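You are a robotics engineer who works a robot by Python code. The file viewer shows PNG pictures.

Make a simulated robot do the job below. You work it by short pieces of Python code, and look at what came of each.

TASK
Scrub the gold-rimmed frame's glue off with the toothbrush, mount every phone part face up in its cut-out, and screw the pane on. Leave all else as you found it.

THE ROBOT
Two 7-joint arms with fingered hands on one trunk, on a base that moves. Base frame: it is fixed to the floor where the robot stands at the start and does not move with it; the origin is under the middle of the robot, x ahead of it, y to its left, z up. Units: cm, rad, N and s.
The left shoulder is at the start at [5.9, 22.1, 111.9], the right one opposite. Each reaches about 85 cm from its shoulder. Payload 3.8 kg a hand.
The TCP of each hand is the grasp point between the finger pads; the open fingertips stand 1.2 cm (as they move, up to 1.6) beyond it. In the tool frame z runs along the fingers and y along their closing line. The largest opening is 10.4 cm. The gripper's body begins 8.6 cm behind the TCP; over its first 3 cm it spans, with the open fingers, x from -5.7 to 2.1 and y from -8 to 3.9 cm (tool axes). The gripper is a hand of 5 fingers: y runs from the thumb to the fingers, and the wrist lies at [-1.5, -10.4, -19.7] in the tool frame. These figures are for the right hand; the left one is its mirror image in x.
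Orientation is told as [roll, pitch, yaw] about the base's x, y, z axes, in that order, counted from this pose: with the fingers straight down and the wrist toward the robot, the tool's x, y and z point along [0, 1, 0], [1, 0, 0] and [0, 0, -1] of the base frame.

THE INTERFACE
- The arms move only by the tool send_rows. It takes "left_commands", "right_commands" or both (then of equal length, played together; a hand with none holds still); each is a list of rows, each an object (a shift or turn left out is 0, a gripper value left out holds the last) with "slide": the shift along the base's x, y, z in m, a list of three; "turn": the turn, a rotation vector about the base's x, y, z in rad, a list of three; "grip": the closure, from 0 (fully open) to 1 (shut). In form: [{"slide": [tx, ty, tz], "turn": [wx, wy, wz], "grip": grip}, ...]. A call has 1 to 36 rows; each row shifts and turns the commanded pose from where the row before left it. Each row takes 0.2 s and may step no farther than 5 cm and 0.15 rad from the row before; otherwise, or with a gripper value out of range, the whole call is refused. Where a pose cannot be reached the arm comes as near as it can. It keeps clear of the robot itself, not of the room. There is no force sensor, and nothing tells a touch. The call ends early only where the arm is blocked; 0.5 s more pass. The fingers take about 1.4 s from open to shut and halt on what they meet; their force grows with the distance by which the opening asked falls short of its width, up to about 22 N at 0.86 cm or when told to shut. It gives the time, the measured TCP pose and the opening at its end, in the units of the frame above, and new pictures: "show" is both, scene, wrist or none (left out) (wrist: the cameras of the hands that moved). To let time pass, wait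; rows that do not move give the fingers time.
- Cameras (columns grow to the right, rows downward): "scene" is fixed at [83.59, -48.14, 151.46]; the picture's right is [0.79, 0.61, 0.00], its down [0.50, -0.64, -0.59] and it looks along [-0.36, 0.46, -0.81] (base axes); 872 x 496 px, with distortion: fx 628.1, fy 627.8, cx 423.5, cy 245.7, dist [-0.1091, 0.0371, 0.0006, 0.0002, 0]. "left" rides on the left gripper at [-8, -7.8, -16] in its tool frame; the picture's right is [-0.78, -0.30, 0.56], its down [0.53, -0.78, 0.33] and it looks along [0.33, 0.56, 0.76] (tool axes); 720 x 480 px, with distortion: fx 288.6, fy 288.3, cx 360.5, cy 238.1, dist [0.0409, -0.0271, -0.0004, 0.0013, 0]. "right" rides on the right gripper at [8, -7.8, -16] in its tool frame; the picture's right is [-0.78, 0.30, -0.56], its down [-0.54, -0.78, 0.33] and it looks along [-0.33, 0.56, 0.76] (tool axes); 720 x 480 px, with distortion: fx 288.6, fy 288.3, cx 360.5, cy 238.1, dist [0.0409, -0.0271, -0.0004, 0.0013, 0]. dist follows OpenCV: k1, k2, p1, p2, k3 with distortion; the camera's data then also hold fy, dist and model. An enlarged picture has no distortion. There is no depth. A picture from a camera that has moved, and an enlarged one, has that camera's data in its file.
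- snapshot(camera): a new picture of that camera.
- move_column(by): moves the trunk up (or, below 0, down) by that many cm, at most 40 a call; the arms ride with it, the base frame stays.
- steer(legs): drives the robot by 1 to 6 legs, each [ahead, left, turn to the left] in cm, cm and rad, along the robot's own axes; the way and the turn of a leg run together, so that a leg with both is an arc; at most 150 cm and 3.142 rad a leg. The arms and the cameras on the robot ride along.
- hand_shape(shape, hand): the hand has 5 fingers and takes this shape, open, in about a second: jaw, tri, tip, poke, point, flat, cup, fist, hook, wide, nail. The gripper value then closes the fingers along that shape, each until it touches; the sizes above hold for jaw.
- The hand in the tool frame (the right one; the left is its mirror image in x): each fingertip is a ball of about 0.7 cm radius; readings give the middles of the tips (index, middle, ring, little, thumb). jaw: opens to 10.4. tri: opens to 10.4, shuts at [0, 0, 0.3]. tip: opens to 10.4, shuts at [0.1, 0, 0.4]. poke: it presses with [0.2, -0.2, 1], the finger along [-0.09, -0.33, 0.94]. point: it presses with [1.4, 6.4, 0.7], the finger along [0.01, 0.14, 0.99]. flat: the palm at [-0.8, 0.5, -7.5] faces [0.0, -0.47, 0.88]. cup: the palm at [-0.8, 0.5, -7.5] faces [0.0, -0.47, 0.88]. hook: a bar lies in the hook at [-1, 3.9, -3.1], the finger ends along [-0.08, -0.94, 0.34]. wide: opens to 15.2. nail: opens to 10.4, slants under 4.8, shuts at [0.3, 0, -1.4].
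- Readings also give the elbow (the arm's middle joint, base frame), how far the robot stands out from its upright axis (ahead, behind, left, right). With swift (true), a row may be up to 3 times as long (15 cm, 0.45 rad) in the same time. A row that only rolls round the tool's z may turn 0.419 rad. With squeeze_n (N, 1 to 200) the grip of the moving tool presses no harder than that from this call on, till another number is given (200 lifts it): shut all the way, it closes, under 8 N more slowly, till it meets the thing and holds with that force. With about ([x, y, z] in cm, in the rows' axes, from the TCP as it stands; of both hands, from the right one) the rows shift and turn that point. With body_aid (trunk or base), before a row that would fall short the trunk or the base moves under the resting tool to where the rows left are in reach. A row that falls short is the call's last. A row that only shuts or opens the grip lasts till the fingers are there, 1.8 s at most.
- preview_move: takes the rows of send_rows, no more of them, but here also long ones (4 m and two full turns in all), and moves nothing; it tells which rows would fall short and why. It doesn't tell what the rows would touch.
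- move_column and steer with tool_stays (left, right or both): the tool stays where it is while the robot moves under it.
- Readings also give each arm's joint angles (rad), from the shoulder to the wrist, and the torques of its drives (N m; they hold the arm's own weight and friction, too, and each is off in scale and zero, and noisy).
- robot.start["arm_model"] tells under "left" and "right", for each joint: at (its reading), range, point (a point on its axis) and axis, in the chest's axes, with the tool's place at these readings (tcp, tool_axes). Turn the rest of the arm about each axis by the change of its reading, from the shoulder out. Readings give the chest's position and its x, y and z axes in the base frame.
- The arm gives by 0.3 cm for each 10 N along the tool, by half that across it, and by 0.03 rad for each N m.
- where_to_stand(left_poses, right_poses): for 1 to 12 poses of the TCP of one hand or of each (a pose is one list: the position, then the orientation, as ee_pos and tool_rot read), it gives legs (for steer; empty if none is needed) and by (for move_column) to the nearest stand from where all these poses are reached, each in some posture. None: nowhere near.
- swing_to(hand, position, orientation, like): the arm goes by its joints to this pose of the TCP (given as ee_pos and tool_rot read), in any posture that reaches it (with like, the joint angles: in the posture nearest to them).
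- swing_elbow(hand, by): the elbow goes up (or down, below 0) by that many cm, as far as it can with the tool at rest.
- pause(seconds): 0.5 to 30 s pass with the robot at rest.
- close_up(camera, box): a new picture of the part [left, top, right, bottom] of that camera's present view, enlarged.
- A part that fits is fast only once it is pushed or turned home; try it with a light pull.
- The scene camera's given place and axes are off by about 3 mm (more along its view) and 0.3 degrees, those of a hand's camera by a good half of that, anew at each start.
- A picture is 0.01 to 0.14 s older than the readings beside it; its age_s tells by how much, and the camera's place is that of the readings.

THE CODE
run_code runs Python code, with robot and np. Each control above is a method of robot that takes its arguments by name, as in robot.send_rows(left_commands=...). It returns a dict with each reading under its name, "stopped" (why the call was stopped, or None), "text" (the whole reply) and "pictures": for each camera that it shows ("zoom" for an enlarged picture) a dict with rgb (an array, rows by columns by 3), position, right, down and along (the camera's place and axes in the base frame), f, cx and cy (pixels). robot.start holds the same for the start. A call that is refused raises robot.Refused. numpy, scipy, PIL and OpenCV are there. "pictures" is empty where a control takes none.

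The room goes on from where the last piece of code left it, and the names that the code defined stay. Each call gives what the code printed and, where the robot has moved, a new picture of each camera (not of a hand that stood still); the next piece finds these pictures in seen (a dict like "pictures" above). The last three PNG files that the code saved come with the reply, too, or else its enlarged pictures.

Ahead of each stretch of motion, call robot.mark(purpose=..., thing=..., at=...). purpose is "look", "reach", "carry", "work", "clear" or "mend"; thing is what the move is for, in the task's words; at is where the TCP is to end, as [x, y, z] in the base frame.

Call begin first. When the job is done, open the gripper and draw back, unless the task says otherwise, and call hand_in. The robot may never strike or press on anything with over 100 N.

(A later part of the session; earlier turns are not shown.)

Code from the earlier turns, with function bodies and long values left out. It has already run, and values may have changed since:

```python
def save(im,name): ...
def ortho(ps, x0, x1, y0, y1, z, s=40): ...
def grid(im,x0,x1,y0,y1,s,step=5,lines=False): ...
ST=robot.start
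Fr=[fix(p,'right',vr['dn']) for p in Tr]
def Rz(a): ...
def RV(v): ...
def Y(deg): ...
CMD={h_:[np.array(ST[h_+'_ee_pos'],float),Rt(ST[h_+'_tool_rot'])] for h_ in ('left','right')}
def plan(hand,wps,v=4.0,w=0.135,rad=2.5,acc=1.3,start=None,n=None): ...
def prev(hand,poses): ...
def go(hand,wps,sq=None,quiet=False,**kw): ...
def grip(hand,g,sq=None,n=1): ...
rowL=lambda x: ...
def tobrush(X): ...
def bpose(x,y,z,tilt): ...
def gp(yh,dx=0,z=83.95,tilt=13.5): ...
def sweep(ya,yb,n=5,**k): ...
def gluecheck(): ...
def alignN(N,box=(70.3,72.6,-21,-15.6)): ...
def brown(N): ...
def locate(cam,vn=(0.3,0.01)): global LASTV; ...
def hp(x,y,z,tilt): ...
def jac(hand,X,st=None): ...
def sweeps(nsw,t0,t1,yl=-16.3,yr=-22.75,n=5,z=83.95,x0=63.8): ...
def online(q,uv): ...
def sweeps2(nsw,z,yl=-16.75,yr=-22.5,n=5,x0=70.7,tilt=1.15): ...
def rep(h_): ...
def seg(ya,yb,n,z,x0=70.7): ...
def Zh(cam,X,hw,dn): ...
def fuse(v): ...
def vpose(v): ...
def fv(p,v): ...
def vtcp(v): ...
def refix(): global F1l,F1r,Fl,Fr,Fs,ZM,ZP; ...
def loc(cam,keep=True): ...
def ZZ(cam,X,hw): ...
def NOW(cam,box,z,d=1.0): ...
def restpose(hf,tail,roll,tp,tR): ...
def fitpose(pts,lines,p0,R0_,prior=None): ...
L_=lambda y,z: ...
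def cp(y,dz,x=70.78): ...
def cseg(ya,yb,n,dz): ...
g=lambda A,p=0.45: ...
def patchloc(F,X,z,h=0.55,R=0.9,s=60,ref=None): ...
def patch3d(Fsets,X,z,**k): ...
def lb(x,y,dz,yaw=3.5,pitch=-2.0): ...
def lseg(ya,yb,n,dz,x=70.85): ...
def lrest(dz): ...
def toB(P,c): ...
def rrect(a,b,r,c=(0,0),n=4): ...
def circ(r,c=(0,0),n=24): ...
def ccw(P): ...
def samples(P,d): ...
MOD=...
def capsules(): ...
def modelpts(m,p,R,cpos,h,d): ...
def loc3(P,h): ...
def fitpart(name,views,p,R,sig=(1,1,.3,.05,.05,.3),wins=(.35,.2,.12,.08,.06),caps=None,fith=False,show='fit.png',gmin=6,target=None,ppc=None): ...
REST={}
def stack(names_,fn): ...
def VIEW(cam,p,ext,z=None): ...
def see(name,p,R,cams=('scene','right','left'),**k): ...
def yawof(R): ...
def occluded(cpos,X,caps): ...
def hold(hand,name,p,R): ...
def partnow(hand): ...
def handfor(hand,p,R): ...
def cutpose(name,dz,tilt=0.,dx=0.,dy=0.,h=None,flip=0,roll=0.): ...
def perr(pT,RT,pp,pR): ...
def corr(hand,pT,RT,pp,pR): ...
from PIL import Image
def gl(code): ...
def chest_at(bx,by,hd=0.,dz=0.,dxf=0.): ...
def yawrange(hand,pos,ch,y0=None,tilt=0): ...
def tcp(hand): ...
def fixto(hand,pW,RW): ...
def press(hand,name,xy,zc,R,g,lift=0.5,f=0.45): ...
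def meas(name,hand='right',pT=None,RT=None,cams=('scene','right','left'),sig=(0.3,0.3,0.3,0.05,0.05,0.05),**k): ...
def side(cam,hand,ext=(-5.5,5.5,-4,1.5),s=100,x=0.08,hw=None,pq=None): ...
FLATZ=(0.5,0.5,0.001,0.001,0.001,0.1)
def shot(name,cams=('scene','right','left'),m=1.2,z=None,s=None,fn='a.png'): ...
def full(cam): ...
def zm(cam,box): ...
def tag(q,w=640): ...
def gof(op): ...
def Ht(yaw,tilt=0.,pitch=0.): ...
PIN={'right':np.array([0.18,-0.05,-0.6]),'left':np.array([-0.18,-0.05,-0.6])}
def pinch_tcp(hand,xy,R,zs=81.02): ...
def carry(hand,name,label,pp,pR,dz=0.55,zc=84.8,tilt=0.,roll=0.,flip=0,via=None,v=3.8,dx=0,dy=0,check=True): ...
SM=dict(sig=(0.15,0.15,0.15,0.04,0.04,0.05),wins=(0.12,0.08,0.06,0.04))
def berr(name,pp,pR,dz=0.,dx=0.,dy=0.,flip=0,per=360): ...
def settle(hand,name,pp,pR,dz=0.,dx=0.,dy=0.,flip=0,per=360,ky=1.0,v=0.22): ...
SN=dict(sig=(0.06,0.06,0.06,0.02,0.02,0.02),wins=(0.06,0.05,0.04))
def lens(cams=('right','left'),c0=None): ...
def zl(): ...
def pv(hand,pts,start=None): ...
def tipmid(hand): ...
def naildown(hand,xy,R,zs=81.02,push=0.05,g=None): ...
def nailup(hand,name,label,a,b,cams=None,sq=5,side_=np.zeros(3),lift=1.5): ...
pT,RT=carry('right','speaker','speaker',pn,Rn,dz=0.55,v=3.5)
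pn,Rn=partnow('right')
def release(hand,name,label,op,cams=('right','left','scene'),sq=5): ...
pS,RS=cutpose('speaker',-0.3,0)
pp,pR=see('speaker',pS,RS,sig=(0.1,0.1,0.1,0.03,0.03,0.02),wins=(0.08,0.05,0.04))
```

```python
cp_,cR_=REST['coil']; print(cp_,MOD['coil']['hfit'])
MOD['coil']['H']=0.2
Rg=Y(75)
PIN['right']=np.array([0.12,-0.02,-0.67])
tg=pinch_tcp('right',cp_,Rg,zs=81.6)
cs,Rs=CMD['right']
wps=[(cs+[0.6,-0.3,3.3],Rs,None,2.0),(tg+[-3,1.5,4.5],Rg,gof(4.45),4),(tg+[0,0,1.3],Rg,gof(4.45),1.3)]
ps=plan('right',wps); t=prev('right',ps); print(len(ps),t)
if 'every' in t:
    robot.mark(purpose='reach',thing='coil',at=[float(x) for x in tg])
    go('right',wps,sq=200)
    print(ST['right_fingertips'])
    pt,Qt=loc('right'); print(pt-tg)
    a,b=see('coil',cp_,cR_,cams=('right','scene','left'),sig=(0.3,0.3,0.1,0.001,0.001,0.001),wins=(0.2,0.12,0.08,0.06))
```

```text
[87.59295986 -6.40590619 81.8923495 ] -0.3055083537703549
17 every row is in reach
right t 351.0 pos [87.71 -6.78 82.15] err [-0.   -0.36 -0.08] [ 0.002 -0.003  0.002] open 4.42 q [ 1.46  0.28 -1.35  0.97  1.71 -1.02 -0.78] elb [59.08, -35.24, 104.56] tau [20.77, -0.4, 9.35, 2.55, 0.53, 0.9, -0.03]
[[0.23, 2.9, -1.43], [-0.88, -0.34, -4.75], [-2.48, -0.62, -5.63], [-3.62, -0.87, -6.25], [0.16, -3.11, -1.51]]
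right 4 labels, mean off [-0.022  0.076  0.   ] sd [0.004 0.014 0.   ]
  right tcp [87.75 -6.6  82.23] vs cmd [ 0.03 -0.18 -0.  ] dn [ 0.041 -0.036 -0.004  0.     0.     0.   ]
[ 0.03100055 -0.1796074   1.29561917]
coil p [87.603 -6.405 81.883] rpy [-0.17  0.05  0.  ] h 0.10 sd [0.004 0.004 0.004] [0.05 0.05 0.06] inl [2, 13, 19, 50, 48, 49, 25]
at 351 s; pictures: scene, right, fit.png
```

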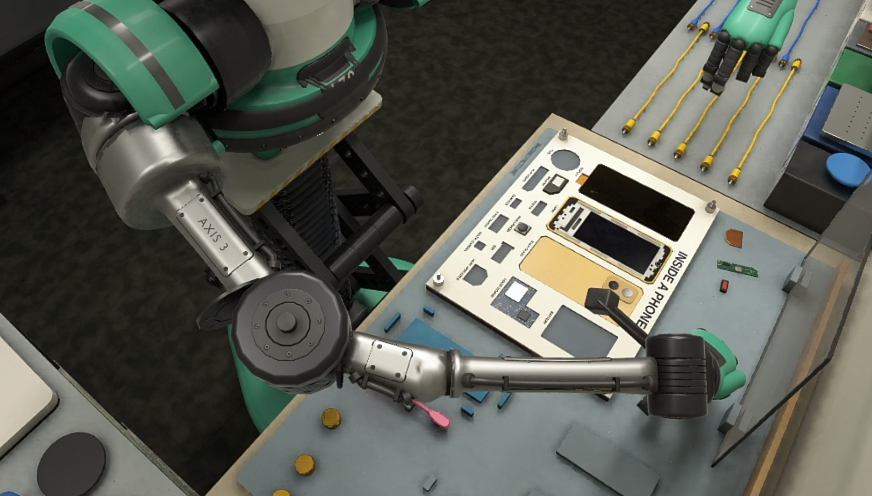

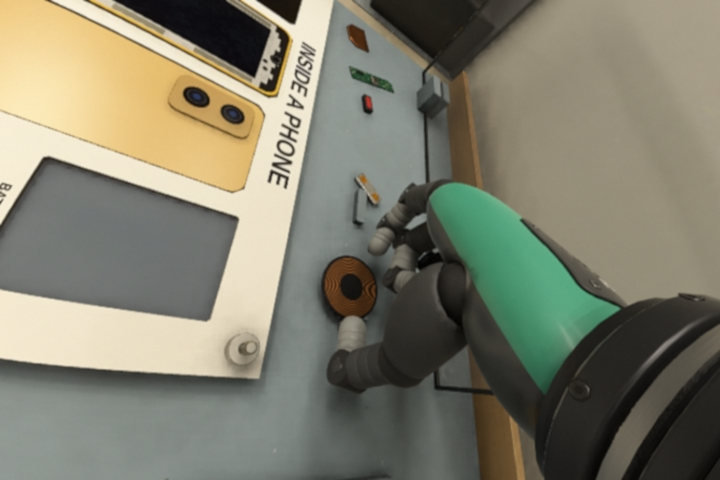

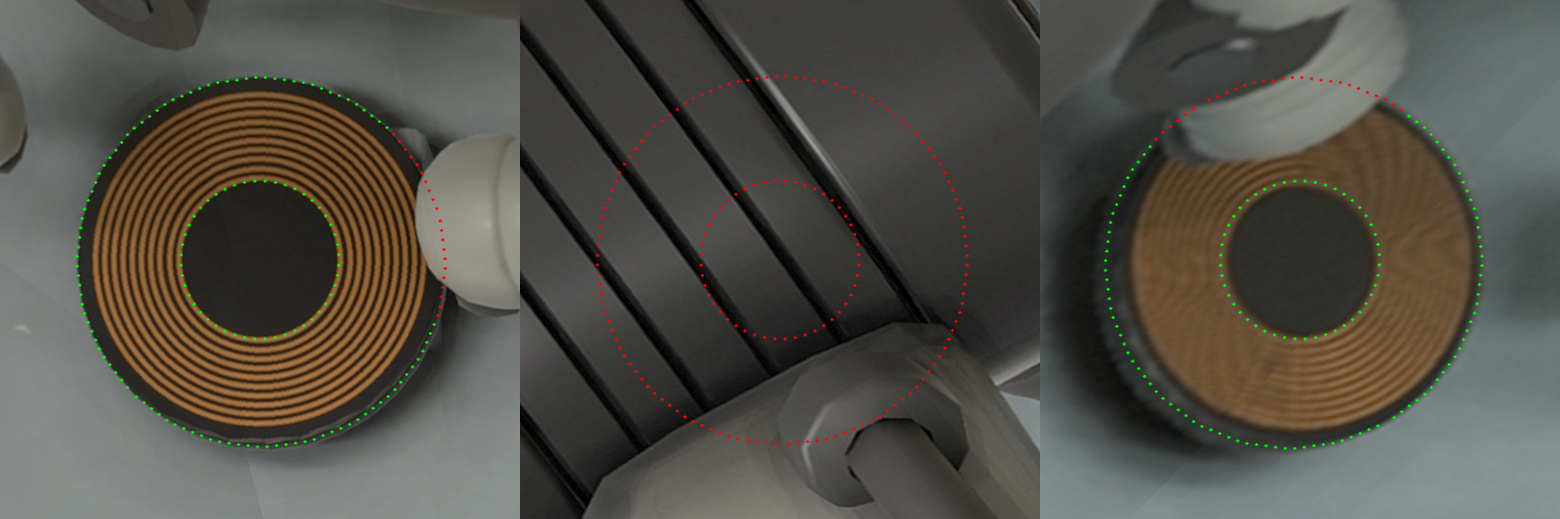

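```python
MOD['coil']['h']=0.2
naildown('right',a,Rg,zs=81.58,push=0.0)
pp,pR=nailup('right','coil','coil',a,b,cams=('right','left'))
```

```text
right t 352.1 pos [87.92 -6.28 80.69] err [ 0.13 -0.11 -0.19] [ 0.002 -0.004  0.004] open 4.42 q [ 1.45  0.26 -1.39  0.93  1.74 -0.99 -0.81] elb [58.89, -34.6, 104.23] tau [20.44, -1.23, 9.79, 2.35, 0.62, 0.81, -0.02]
  dtau [-0.3 -0.8  0.4 -0.2  0.1 -0.1  0. ]
right t 353.4 pos [87.8  -6.49 80.86] err [ 0.01 -0.32 -0.02] [ 0.003 -0.007  0.004] open 3.66 q [ 1.46  0.26 -1.39  0.93  1.74 -0.99 -0.81] elb [59.01, -34.3, 104.22] tau [19.98, -1.95, 8.81, 2.94, 0.78, 1.0, 0.13]
tips [[0.2, 2.43, -1.35], [-0.9, -0.43, -5.34], [-2.51, -0.76, -6.06], [-3.62, -0.7, -6.61], [0.07, -2.86, -1.39]]
right 4 labels, mean off [-0.055  0.11   0.   ] sd [0.009 0.011 0.   ]
  right tcp [87.85 -6.31 80.85] vs cmd [ 0.06 -0.14 -0.03] dn [ 0.031 -0.022  0.046 -0.     0.     0.   ]
coil p [87.619 -6.348 81.883] rpy [-0.16  0.05 -0.42] h 0.20 sd [0.005 0.005 0.001] [0.06 0.06 1.51] inl [24, 22, 32, 27]
right t 354.5 pos [87.81 -6.33 82.32] err [ 0.02 -0.16 -0.06] [ 0.001 -0.006  0.004] open 3.53 q [ 1.48  0.28 -1.38  0.96  1.73 -1.01 -0.78] elb [59.13, -34.88, 104.73] tau [21.14, -1.08, 9.77, 1.91, 0.61, 0.67, -0.05]
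[[0.2, 2.43, -1.35], [-0.91, -0.25, -5.7], [-2.49, -0.51, -6.39], [-3.68, -0.64, -6.91], [0.1, -2.66, -1.47]]
right 4 labels, mean off [-0.088  0.063  0.   ] sd [0.002 0.006 0.   ]
  right tcp [87.84 -6.26 82.33] vs cmd [ 0.05 -0.08 -0.05] dn [ 0.052  0.013  0.011 -0.     0.     0.   ]
coil p [87.601 -6.271 83.284] rpy [ 0.36  4.28 -0.93] h 0.20 sd [0.004 0.004 0.005] [0.18 0.16 1.13] inl [23, 25, 25, 30, 41, 43]
 in hand:  to go [ 0.006 -0.018  0.083] [-0.65 -4.17  0.48]
at 355 s; pictures: scene, right, a.png, fit.png
```

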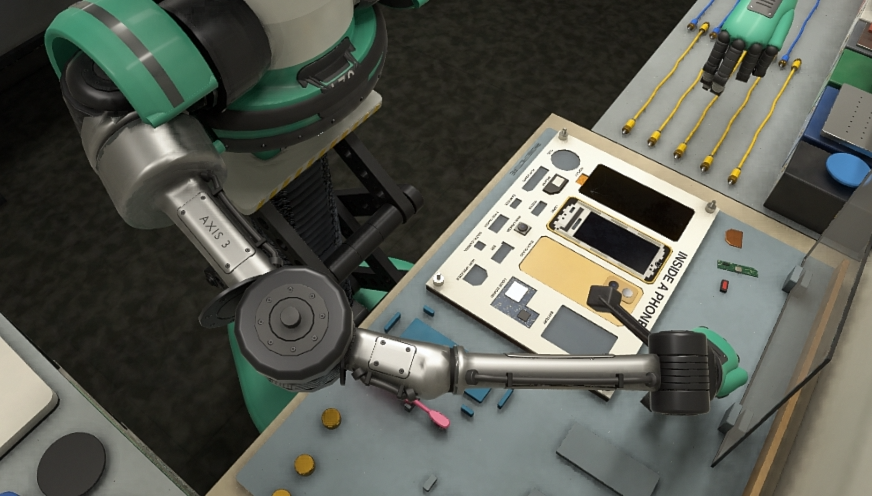

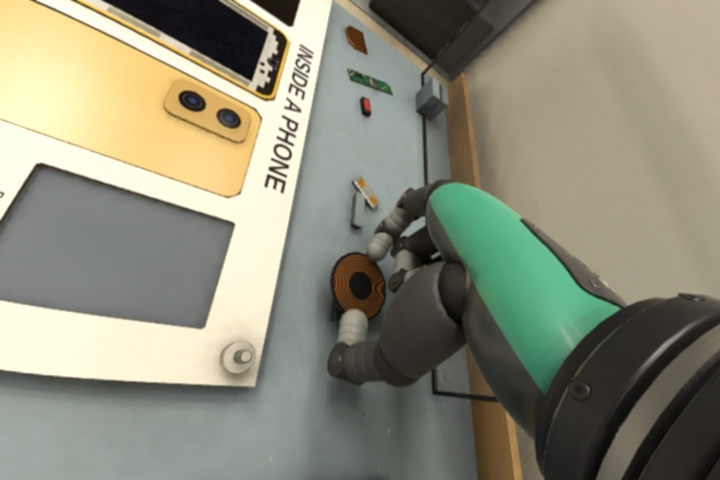

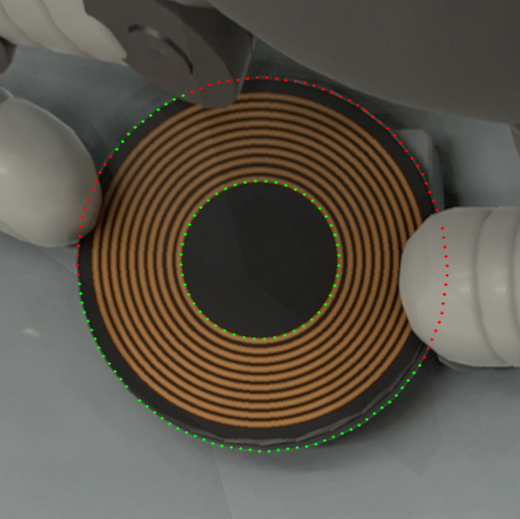

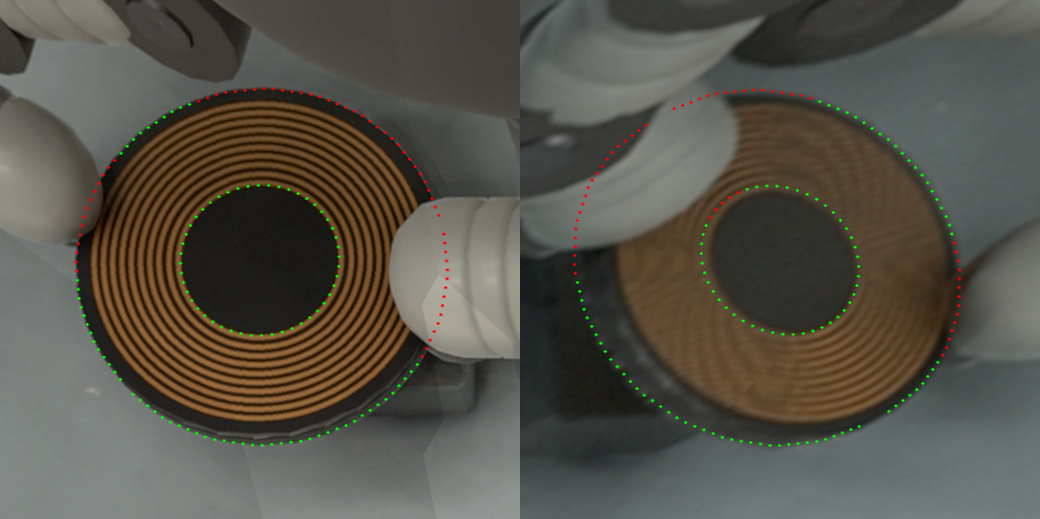

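```python
pR=Rz(np.radians(1.6))@RV([0,np.radians(4.28),0])
pT,RT=carry('right','coil','coil',pp,pR,dz=0.6,tilt=4.3,v=3.8)
pp,pR=meas('coil','right',pT,RT,sig=(0.15,0.15,0.15,0.06,0.06,0.001),wins=(0.15,0.1,0.06,0.04)); berr('coil',pp,pR)
```

```text
every row is in reach
right t 358.1 pos [59.07 17.79 82.06] err [ 0.11 -0.14 -0.14] [ 0.005 -0.     0.003] open 3.53 q [ 1.47 -0.03 -1.64  1.64  1.01 -0.94  0.48] elb [58.79, -25.65, 103.85] tau [14.21, -1.8, 11.63, 2.4, -0.16, 1.08, 0.07]
right 2 labels, mean off [0.064 0.047 0.   ] sd [0.003 0.004 0.   ]
  right tcp [59.07 17.76 82.16] vs cmd [ 0.11 -0.16 -0.04] dn [-0.004  0.01  -0.057 -0.    -0.     0.   ]
coil p [58.808 17.72  83.186] rpy [0.63 4.72 1.67] h 0.20 sd [0.004 0.006 0.007] [0.26 0.24 0.06] inl [47, 17, 18, 16, 29, 30, 6, 2, 5]
 in hand:  to go [ 0.03   0.024 -0.076] [-0.4  -0.21 -0.  ]
 target:  to go [-0.028  0.112 -0.086] [-0.61 -0.44 -0.01]
  bottom to go [-0.03   0.109 -0.686] yaw -0.06
at 358 s; pictures: scene, right, fit.png
```

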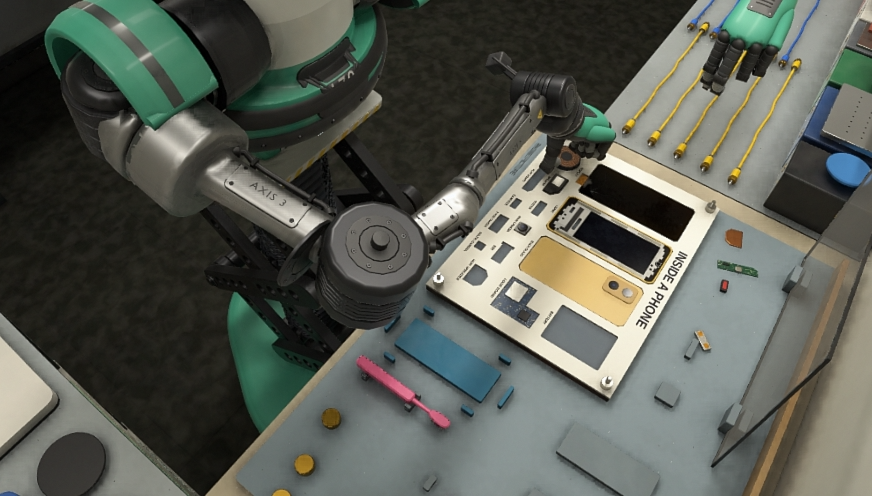

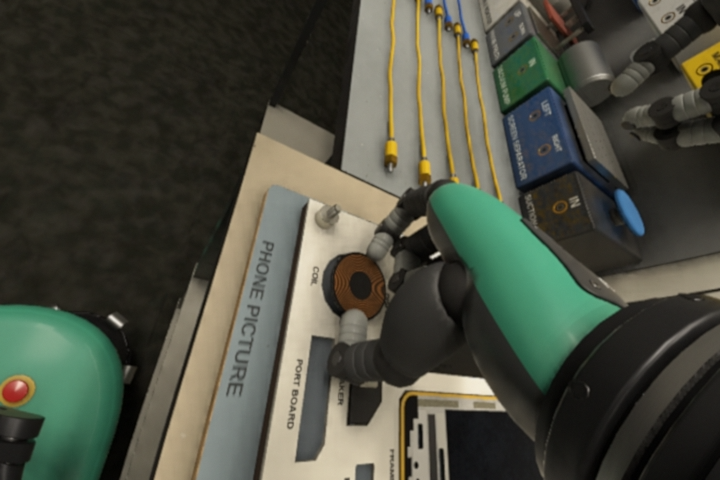

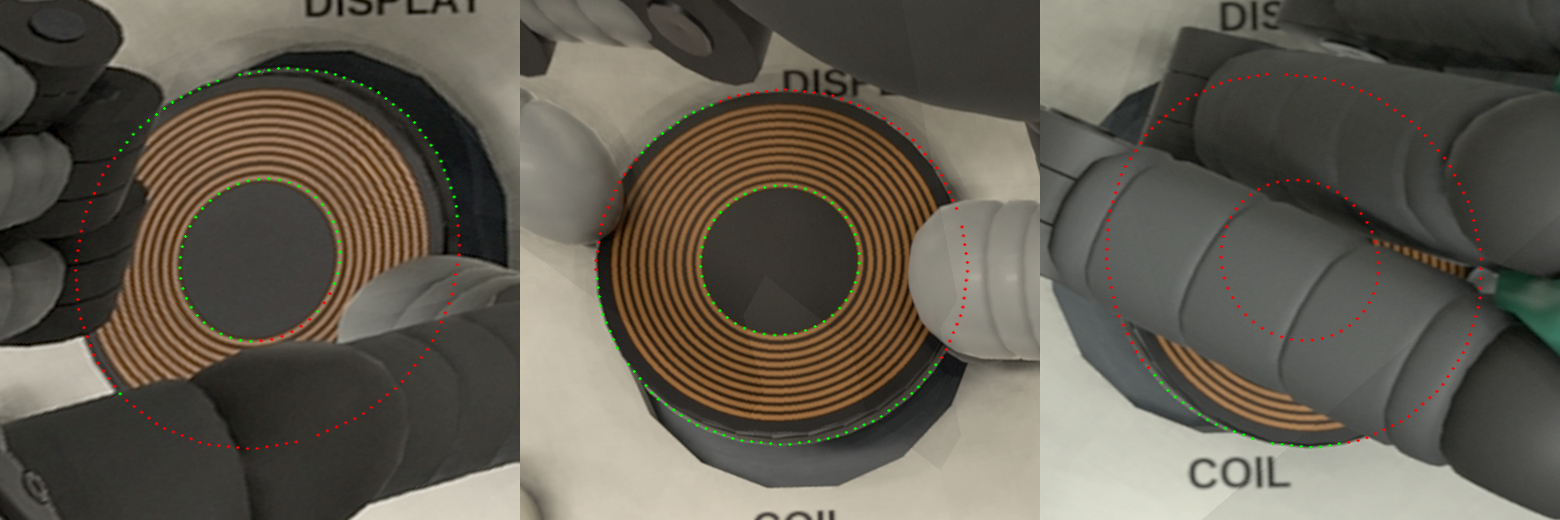

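```python
hold('right','coil',pp,pR)
settle('right','coil',pp,pR,dz=0.13,ky=0,dx=0.01)
pp,pR=meas('coil','right',sig=(0.1,0.1,0.1,0.02,0.02,0.001),wins=(0.08,0.06,0.04)); berr('coil',pp,pR)
```

```text
bottom to go [-0.02   0.109 -0.556] yaw -0.06
right t 359.3 pos [59.12 17.76 81.61] err [ 0.18 -0.28 -0.03] [ 0.005 -0.     0.003] open 3.53 q [ 1.39 -0.04 -1.59  1.63  0.96 -0.99  0.44] elb [58.31, -25.46, 101.88] tau [14.28, -2.26, 10.58, 2.88, -0.04, 0.94, 0.1]
right 2 labels, mean off [-0.08  -0.039  0.   ] sd [0.    0.013 0.   ]
  right tcp [58.95 17.88 81.66] vs cmd [ 0.01 -0.16  0.02] dn [-0.02  -0.074  0.026  0.    -0.     0.   ]
coil p [58.71  17.866 82.62 ] rpy [0.98 4.3  1.71] h 0.20 sd [0.004 0.005 0.007] [0.28 0.23 0.06] inl [59, 13, 24, 21, 30, 28, 3, 11, 5]
 in hand:  to go [-0.021 -0.03   0.071] [-0.3  0.4 -0. ]
  bottom to go [ 0.067 -0.039 -0.12 ] yaw -0.09
at 359 s; pictures: scene, right, fit.png
```

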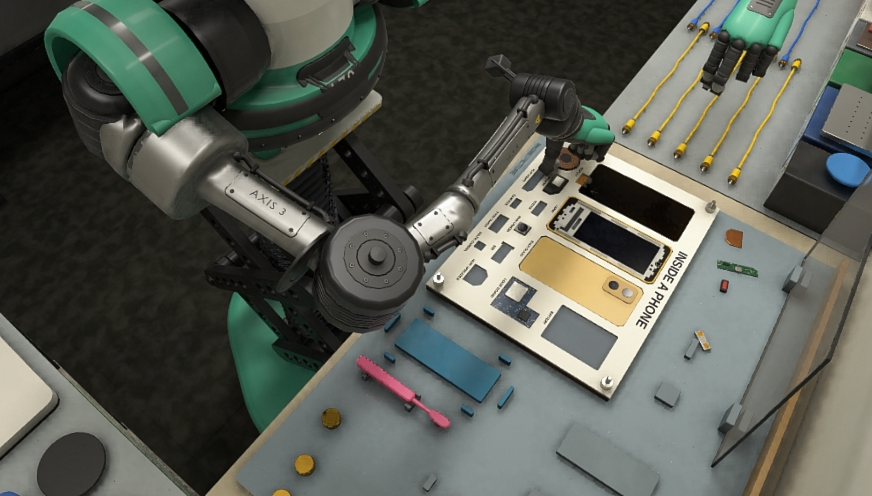

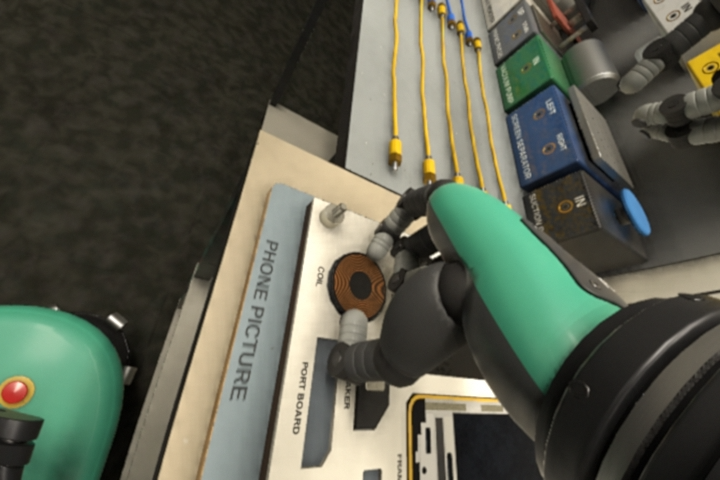

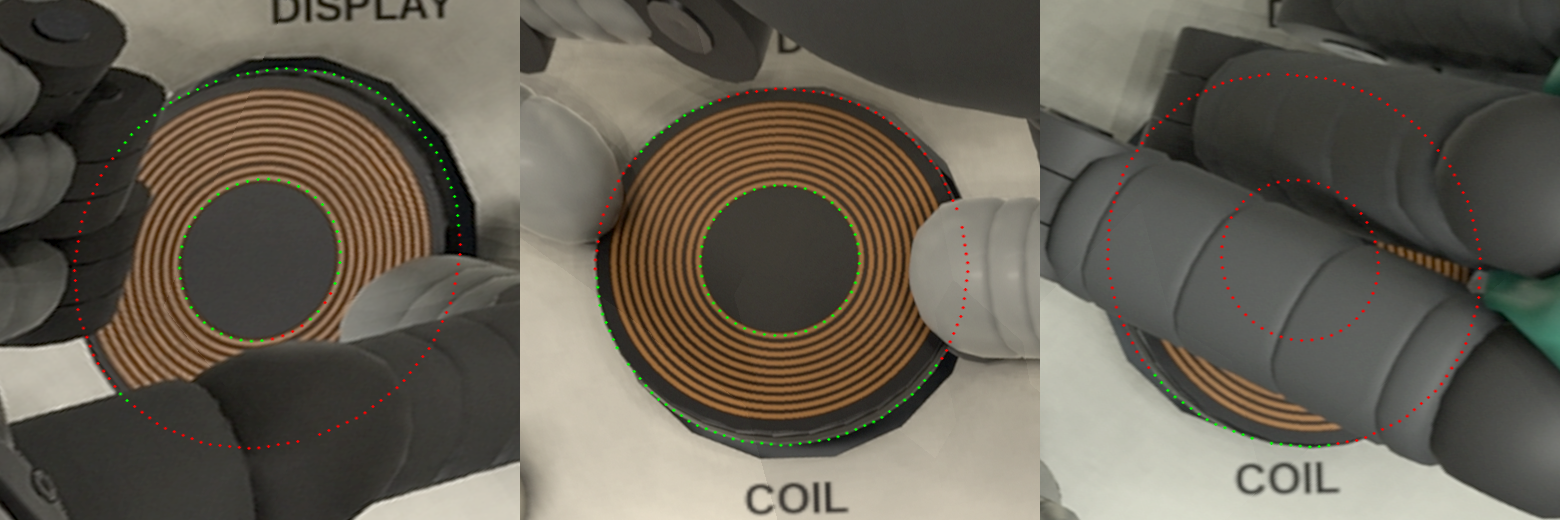

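```python
hold('right','coil',pp,pR)
cs,Rs=CMD['right']
go('right',[(cs+[0.1,-0.055,-0.05],Rs,None,0.15)])
pp,pR=meas('coil','right',sig=(0.1,0.1,0.1,0.02,0.02,0.001),wins=(0.08,0.06,0.04)); e,da,bc=berr('coil',pp,pR)
if np.linalg.norm(e[:2])<0.05:
    release('right','coil','coil',4.25)
    pS,RS=cutpose('coil',-0.3,0)
    pp,pR=see('coil',pS,RS,sig=(0.1,0.1,0.1,0.03,0.03,0.001),wins=(0.12,0.08,0.05,0.04)); berr('coil',pp,pR,-0.3)
```

```text
right t 359.8 pos [59.08 17.88 81.52] err [ 0.04 -0.1  -0.07] [ 0.007 -0.001  0.003] open 3.59 q [ 1.39 -0.03 -1.59  1.63  0.96 -0.98  0.44] elb [58.29, -25.92, 101.63] tau [13.44, -2.04, 10.36, 2.25, -0.11, 0.62, -0.11]
right 2 labels, mean off [-0.007 -0.06   0.   ] sd [0.006 0.001 0.   ]
  right tcp [59.04 17.85 81.59] vs cmd [-0.01 -0.13 -0.  ] dn [ 0.003 -0.024 -0.02   0.    -0.    -0.   ]
coil p [58.785 17.801 82.594] rpy [2.9  5.17 1.83] h 0.20 sd [0.004 0.006 0.007] [0.28 0.25 0.06] inl [41, 12, 24, 22, 33, 16, 1, 19]
 in hand:  to go [ 0.009  0.032 -0.046] [-1.8  -0.94 -0.  ]
  bottom to go [-0.005  0.02  -0.095] yaw -0.21
right t 361.1 pos [59.13 17.87 81.57] err [ 0.09 -0.11 -0.02] [ 0.005 -0.     0.003] open 4.25 q [ 1.39 -0.04 -1.58  1.63  0.96 -0.99  0.43] elb [58.42, -25.77, 101.85] tau [13.5, -2.71, 9.54, 2.18, 0.18, 0.42, -0.02]
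tips [[0.06, 2.77, -1.44], [-0.91, -0.25, -5.7], [-2.47, -0.55, -6.32], [-3.68, -0.64, -6.91], [0.17, -2.96, -1.49]]
right 2 labels, mean off [-0.07  -0.011  0.   ] sd [0.005 0.011 0.   ]
  right tcp [59.08 17.82 81.64] vs cmd [ 0.04 -0.16  0.05] dn [ 0.02   0.013 -0.002 -0.     0.    -0.   ]
coil p [58.751 17.837 82.215] rpy [-3.82 -1.41  1.66] h 0.20 sd [0.004 0.006 0.007] [0.21 0.28 0.06] inl [54, 30, 1, 12, 18, 25, 11, 4, 7, 5]
  bottom to go [ 0.005  0.006 -0.016] yaw -0.05
at 361 s; pictures: scene, right, a.png, fit.png
```

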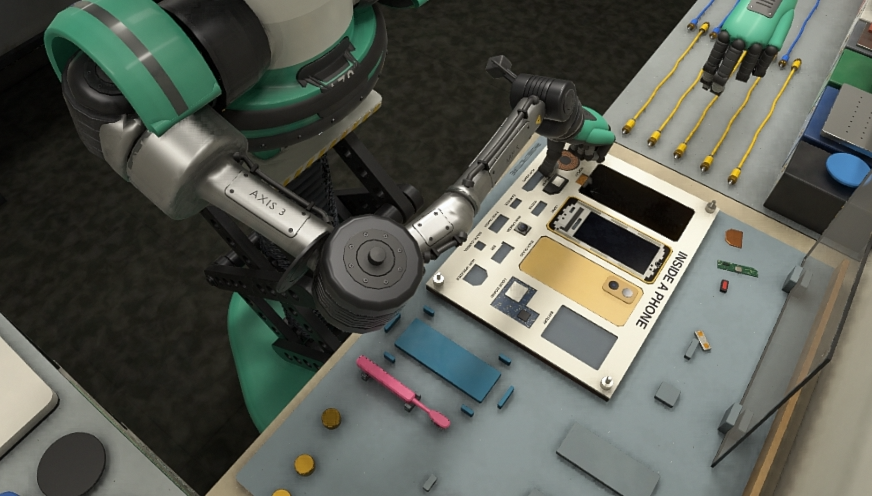

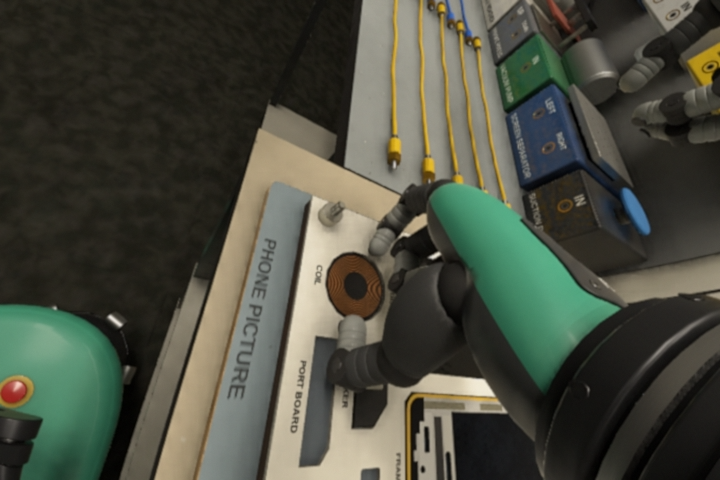

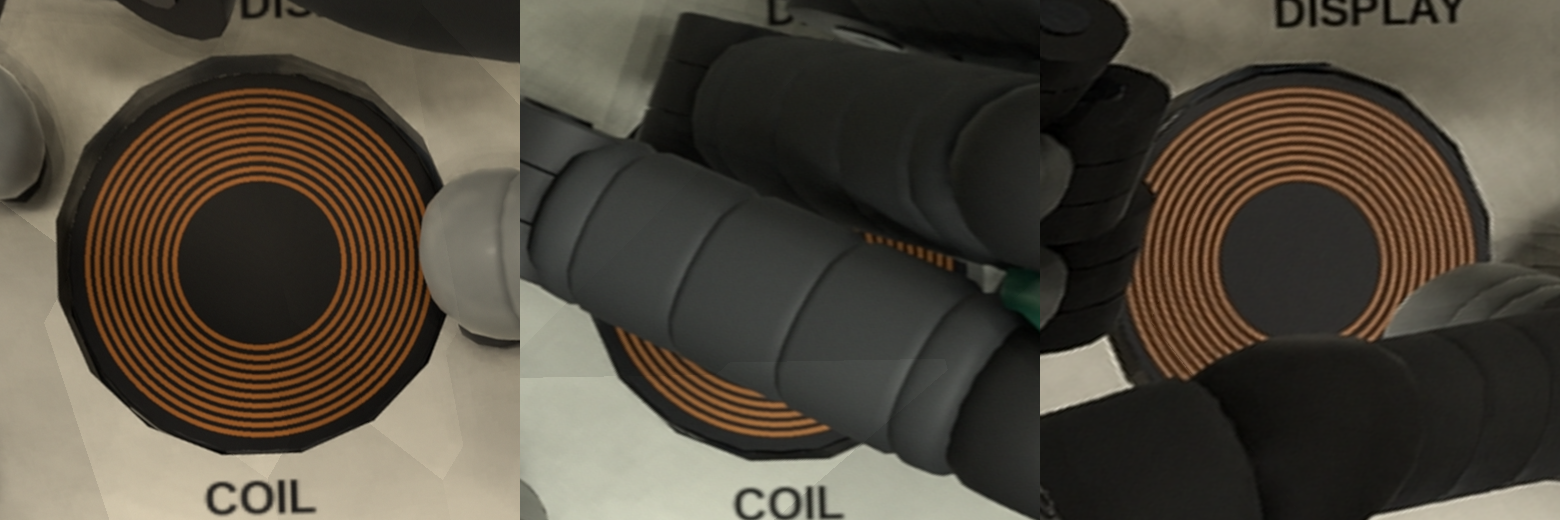

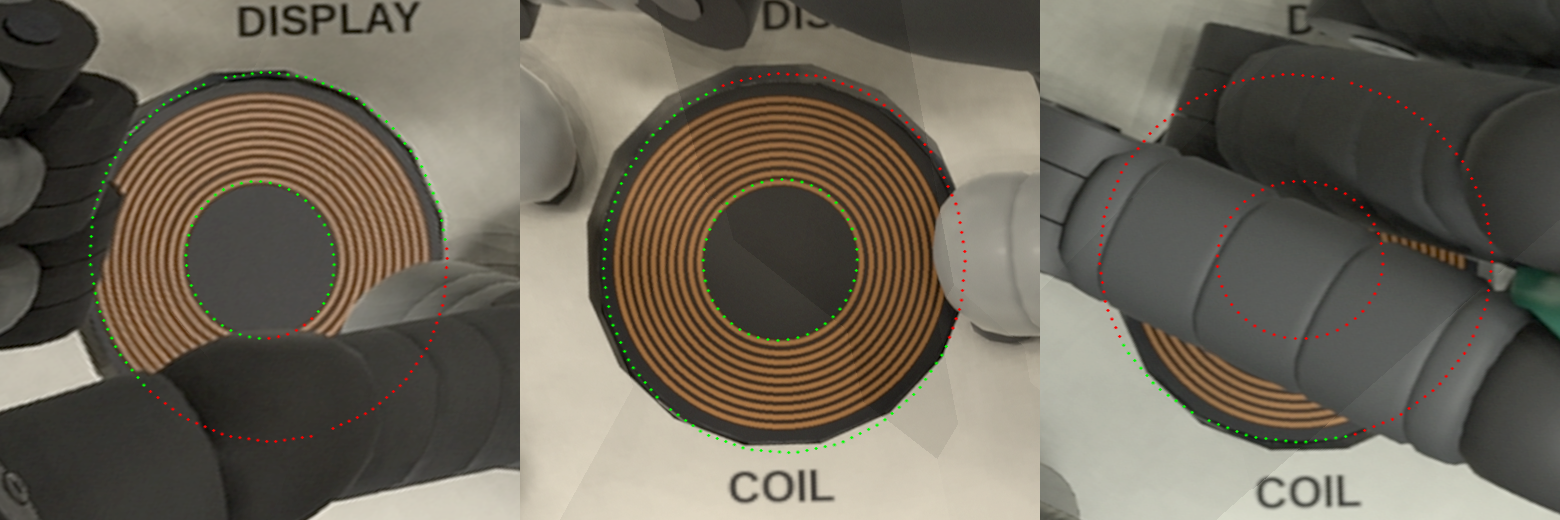

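```python
bx=(92,104,-28,-12)
out=[grid(ortho(F,*bx,81.1,s=45),*bx,45,step=1) for F in (Fr,F1r)]
save(np.hstack(out),'a.png')
bx=(87,104,-49,-32)
out=[grid(ortho(F,*bx,81.1,s=42),*bx,42,step=1) for F in (Fr,F1r)]
save(np.hstack(out),'b.png')
q=ZZ('right',np.array([98,-21,81.2]),6); Image.fromarray((q[0] if isinstance(q,list) else q)['rgb']).save('c.png')
print(Fr[0]['position'] if 'position' in Fr[0] else Fr[0].keys(), F1r[0]['position'])
```

```text
[ 33.5604814  -25.86446457 117.83681439] [ 49.11224826 -26.0463199  117.84902528]
at 361 s; pictures: a.png, b.png, c.png
```

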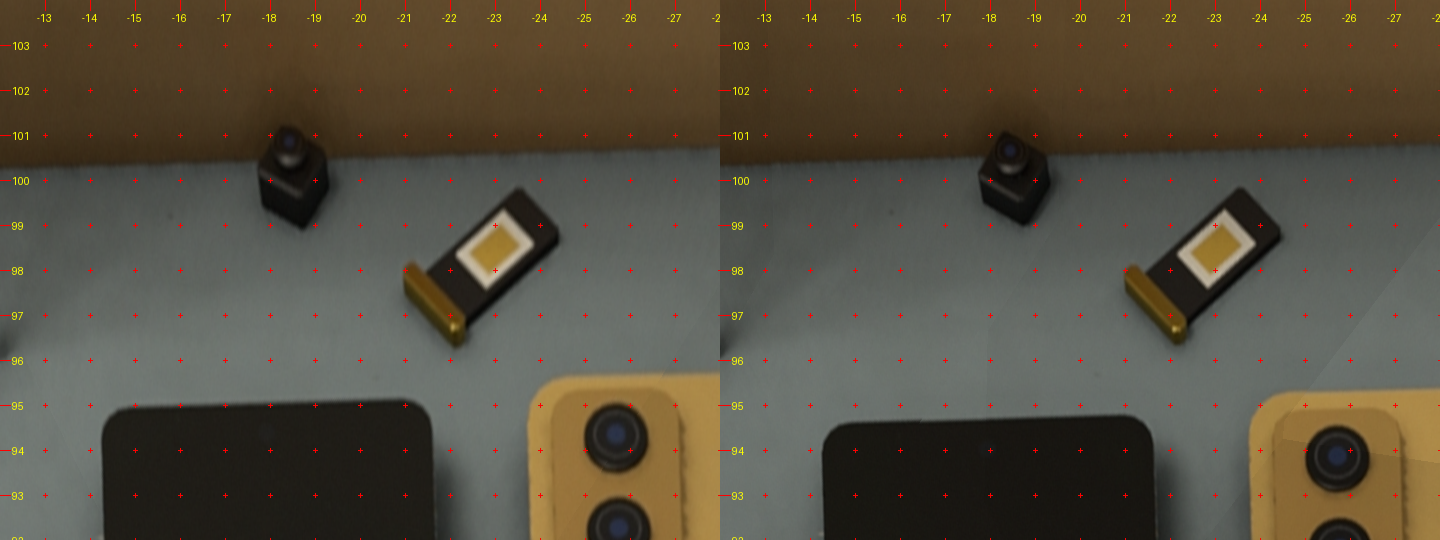

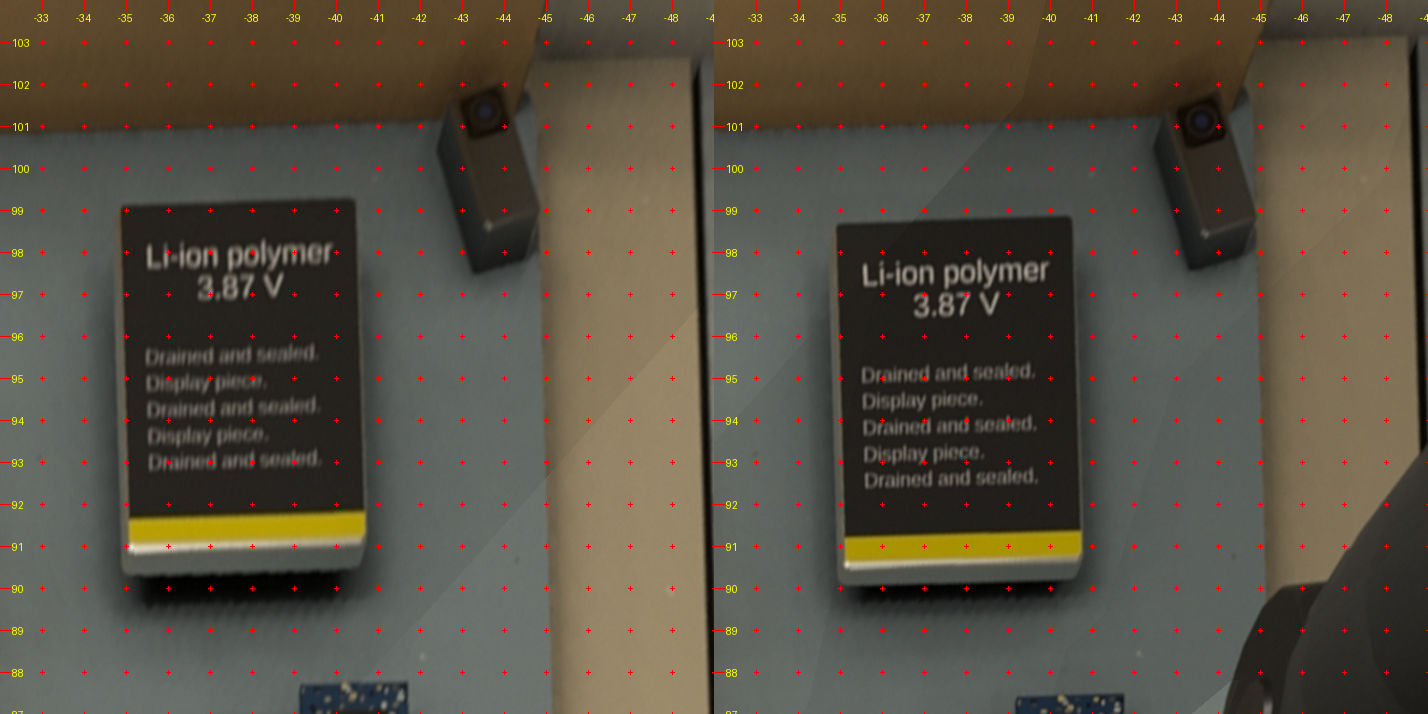

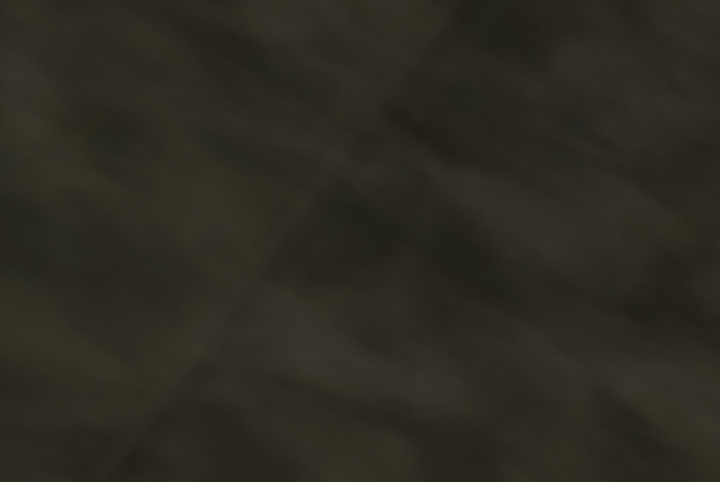

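```python
TIP=np.array([-0.03,5.85,0.32])
Rg=Ht(5,0,-1.5)
tg=np.array([97.2,-22.2,84.6])-Rg@TIP
cs,Rs=CMD['right']
wps=[(cs+[0.8,-1,3.6],Rs,None,2.0),(np.array([80,-12,87.]),Y(25),0.15,4.5),(tg+[-2,1,1.2],Rg,0.0,3.5),(tg,Rg,0.0,1.5)]
ps=plan('right',wps); t=prev('right',ps); print(len(ps),t,tg)
if 'every' in t:
    robot.mark(purpose='reach',thing='SIM tray',at=[float(tg[0]),float(tg[1]),82.3])
    go('right',wps,sq=200)
    print(ST['right_fingertips'])
    pt,Qt=loc('right'); print(pt-tg)
    bx=(93,103,-27,-15)
    out=[grid(ortho(NOW(c_,bx,81.2),*bx,81.2,s=60),*bx,60,step=1) for c_ in ('right','left')]
    save(np.hstack(out),'a.png')
    save(side('left','right',ext=(2,9,-5,2),s=100,x=0.0,hw=6),'b.png')
```

```text
19 every row is in reach [ 91.37998811 -22.67907047  85.07302549]
right t 365.4 pos [ 91.3  -22.91  85.07] err [-0.08 -0.23 -0.  ] [ 0.003 -0.001  0.002] open 9.86 q [ 1.45  0.65 -1.34  1.41  0.94 -1.09  0.74] elb [55.16, -45.25, 105.55] tau [18.85, -0.45, 11.08, 1.87, -0.32, 0.83, 0.08]
[[0.02, 5.88, 0.17], [-0.98, -0.44, -4.8], [-2.48, -0.72, -5.43], [-3.63, -0.79, -6.18], [0.05, -5.93, 0.19]]
right no labels
  right tcp [ 91.26 -22.86  85.04] vs cmd [-0.12 -0.18 -0.03] dn [0. 0. 0. 0. 0. 0.]
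[-0.11666706 -0.18425613 -0.02937414]
at 365 s; pictures: scene, right, a.png, b.png
```

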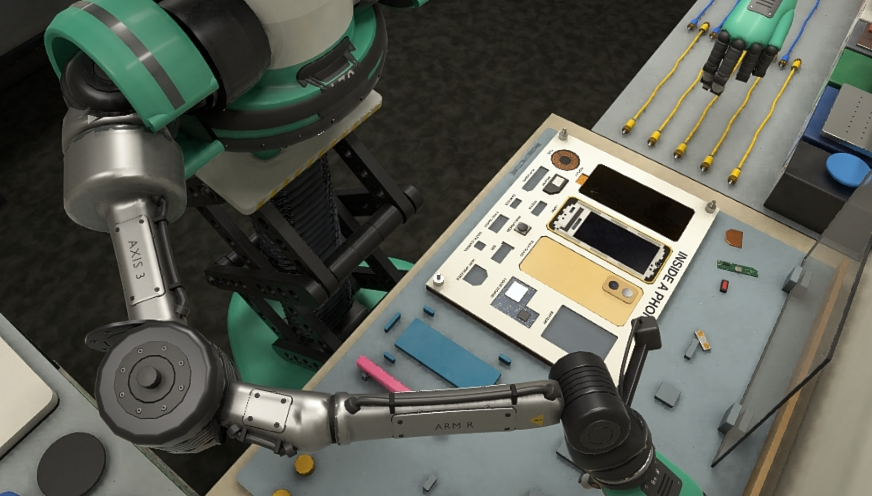

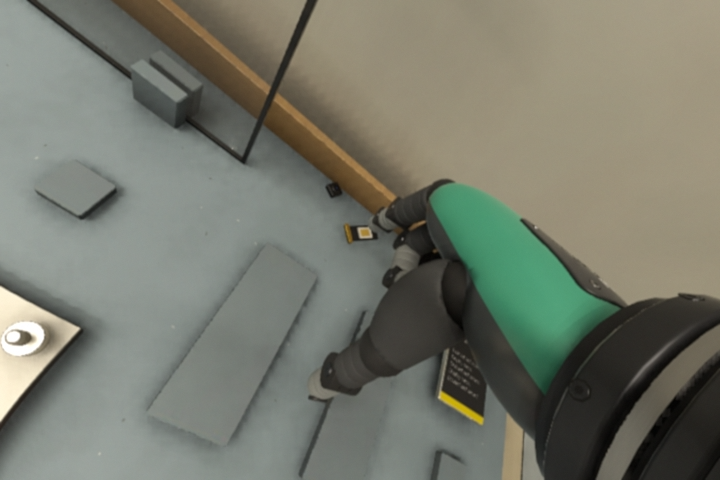

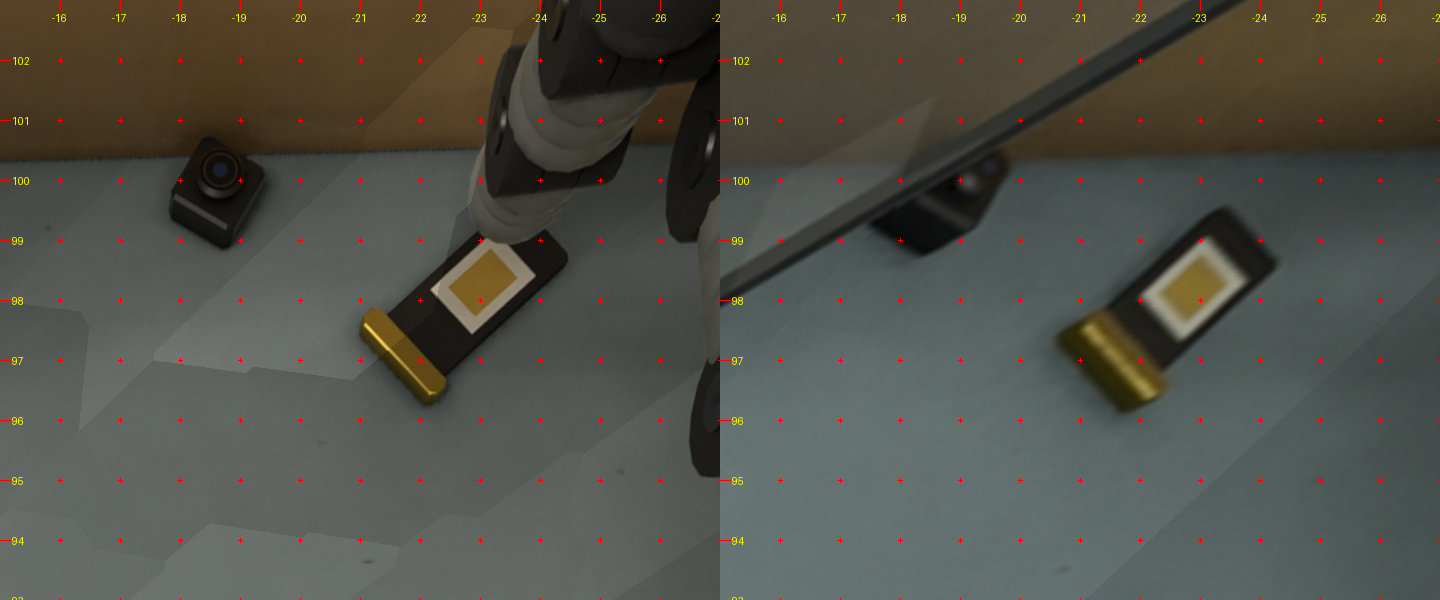

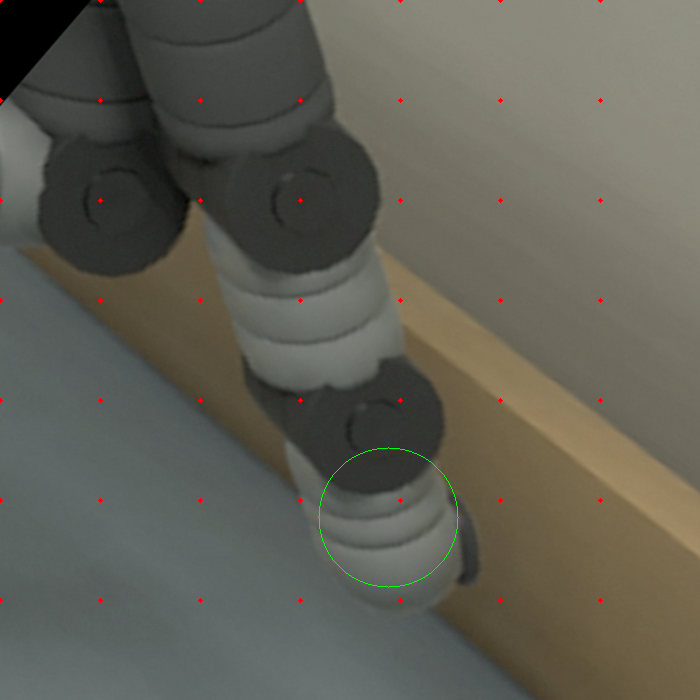

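```python
MOD['sim']['H']=0.15
a,b=see('sim',np.array([98.05,-22.72,81.17]),Rz(np.radians(48)),cams=('right',),sig=FLATZ,wins=(0.3,0.2,0.12,0.08),show=None)
TIP=np.array([0.02,5.88,0.24])
cpt=a+b@np.array([0,0.7,0]); print(cpt)
tg=np.array([cpt[0],cpt[1],81.18+0.68-0.12])-Rg@TIP
c_,R_=fixto('right',tg,Rg)
robot.mark(purpose='work',thing='SIM tray',at=[float(tg[0]-3.3),float(tg[1]+1.5),float(tg[2])])
t0=np.array(ST['right_joint torques'])
go('right',[(c_+[0,0,0.6],R_,None,0.9),(c_,R_,None,0.3)],rad=0.3)
print(np.array(ST['right_joint torques'])-t0,ST['right_fingertips'][0]); loc('right')
save(side('left','right',ext=(2,9,-3,3),s=100,x=0.0,hw=6),'b.png')
```

```text
sim p [ 98.208 -22.948  81.17 ] rpy [ 0.    0.   42.72] h 0.15 sd [0.006 0.006 0.001] [0.06 0.06 0.26] inl [32, 28, 28]
[ 97.73317195 -22.43385662  81.1700199 ]
right t 367.4 pos [ 92.01 -22.77  82.07] err [ 0.01  0.01 -0.09] [ 0.    -0.008  0.004] open 9.9 q [ 1.41  0.61 -1.36  1.34  0.9  -1.03  0.74] elb [55.59, -44.01, 104.25] tau [18.0, 0.06, 9.63, 1.91, -0.29, 0.51, 0.07]
[-0.85  0.51 -1.45  0.04  0.03 -0.32 -0.01] [-0.01, 5.9, 0.17]
right no labels
  right tcp [ 92.03 -22.68  82.13] vs cmd [ 0.03  0.11 -0.03] dn [0. 0. 0. 0. 0. 0.]
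at 367 s; pictures: scene, right, b.png
```

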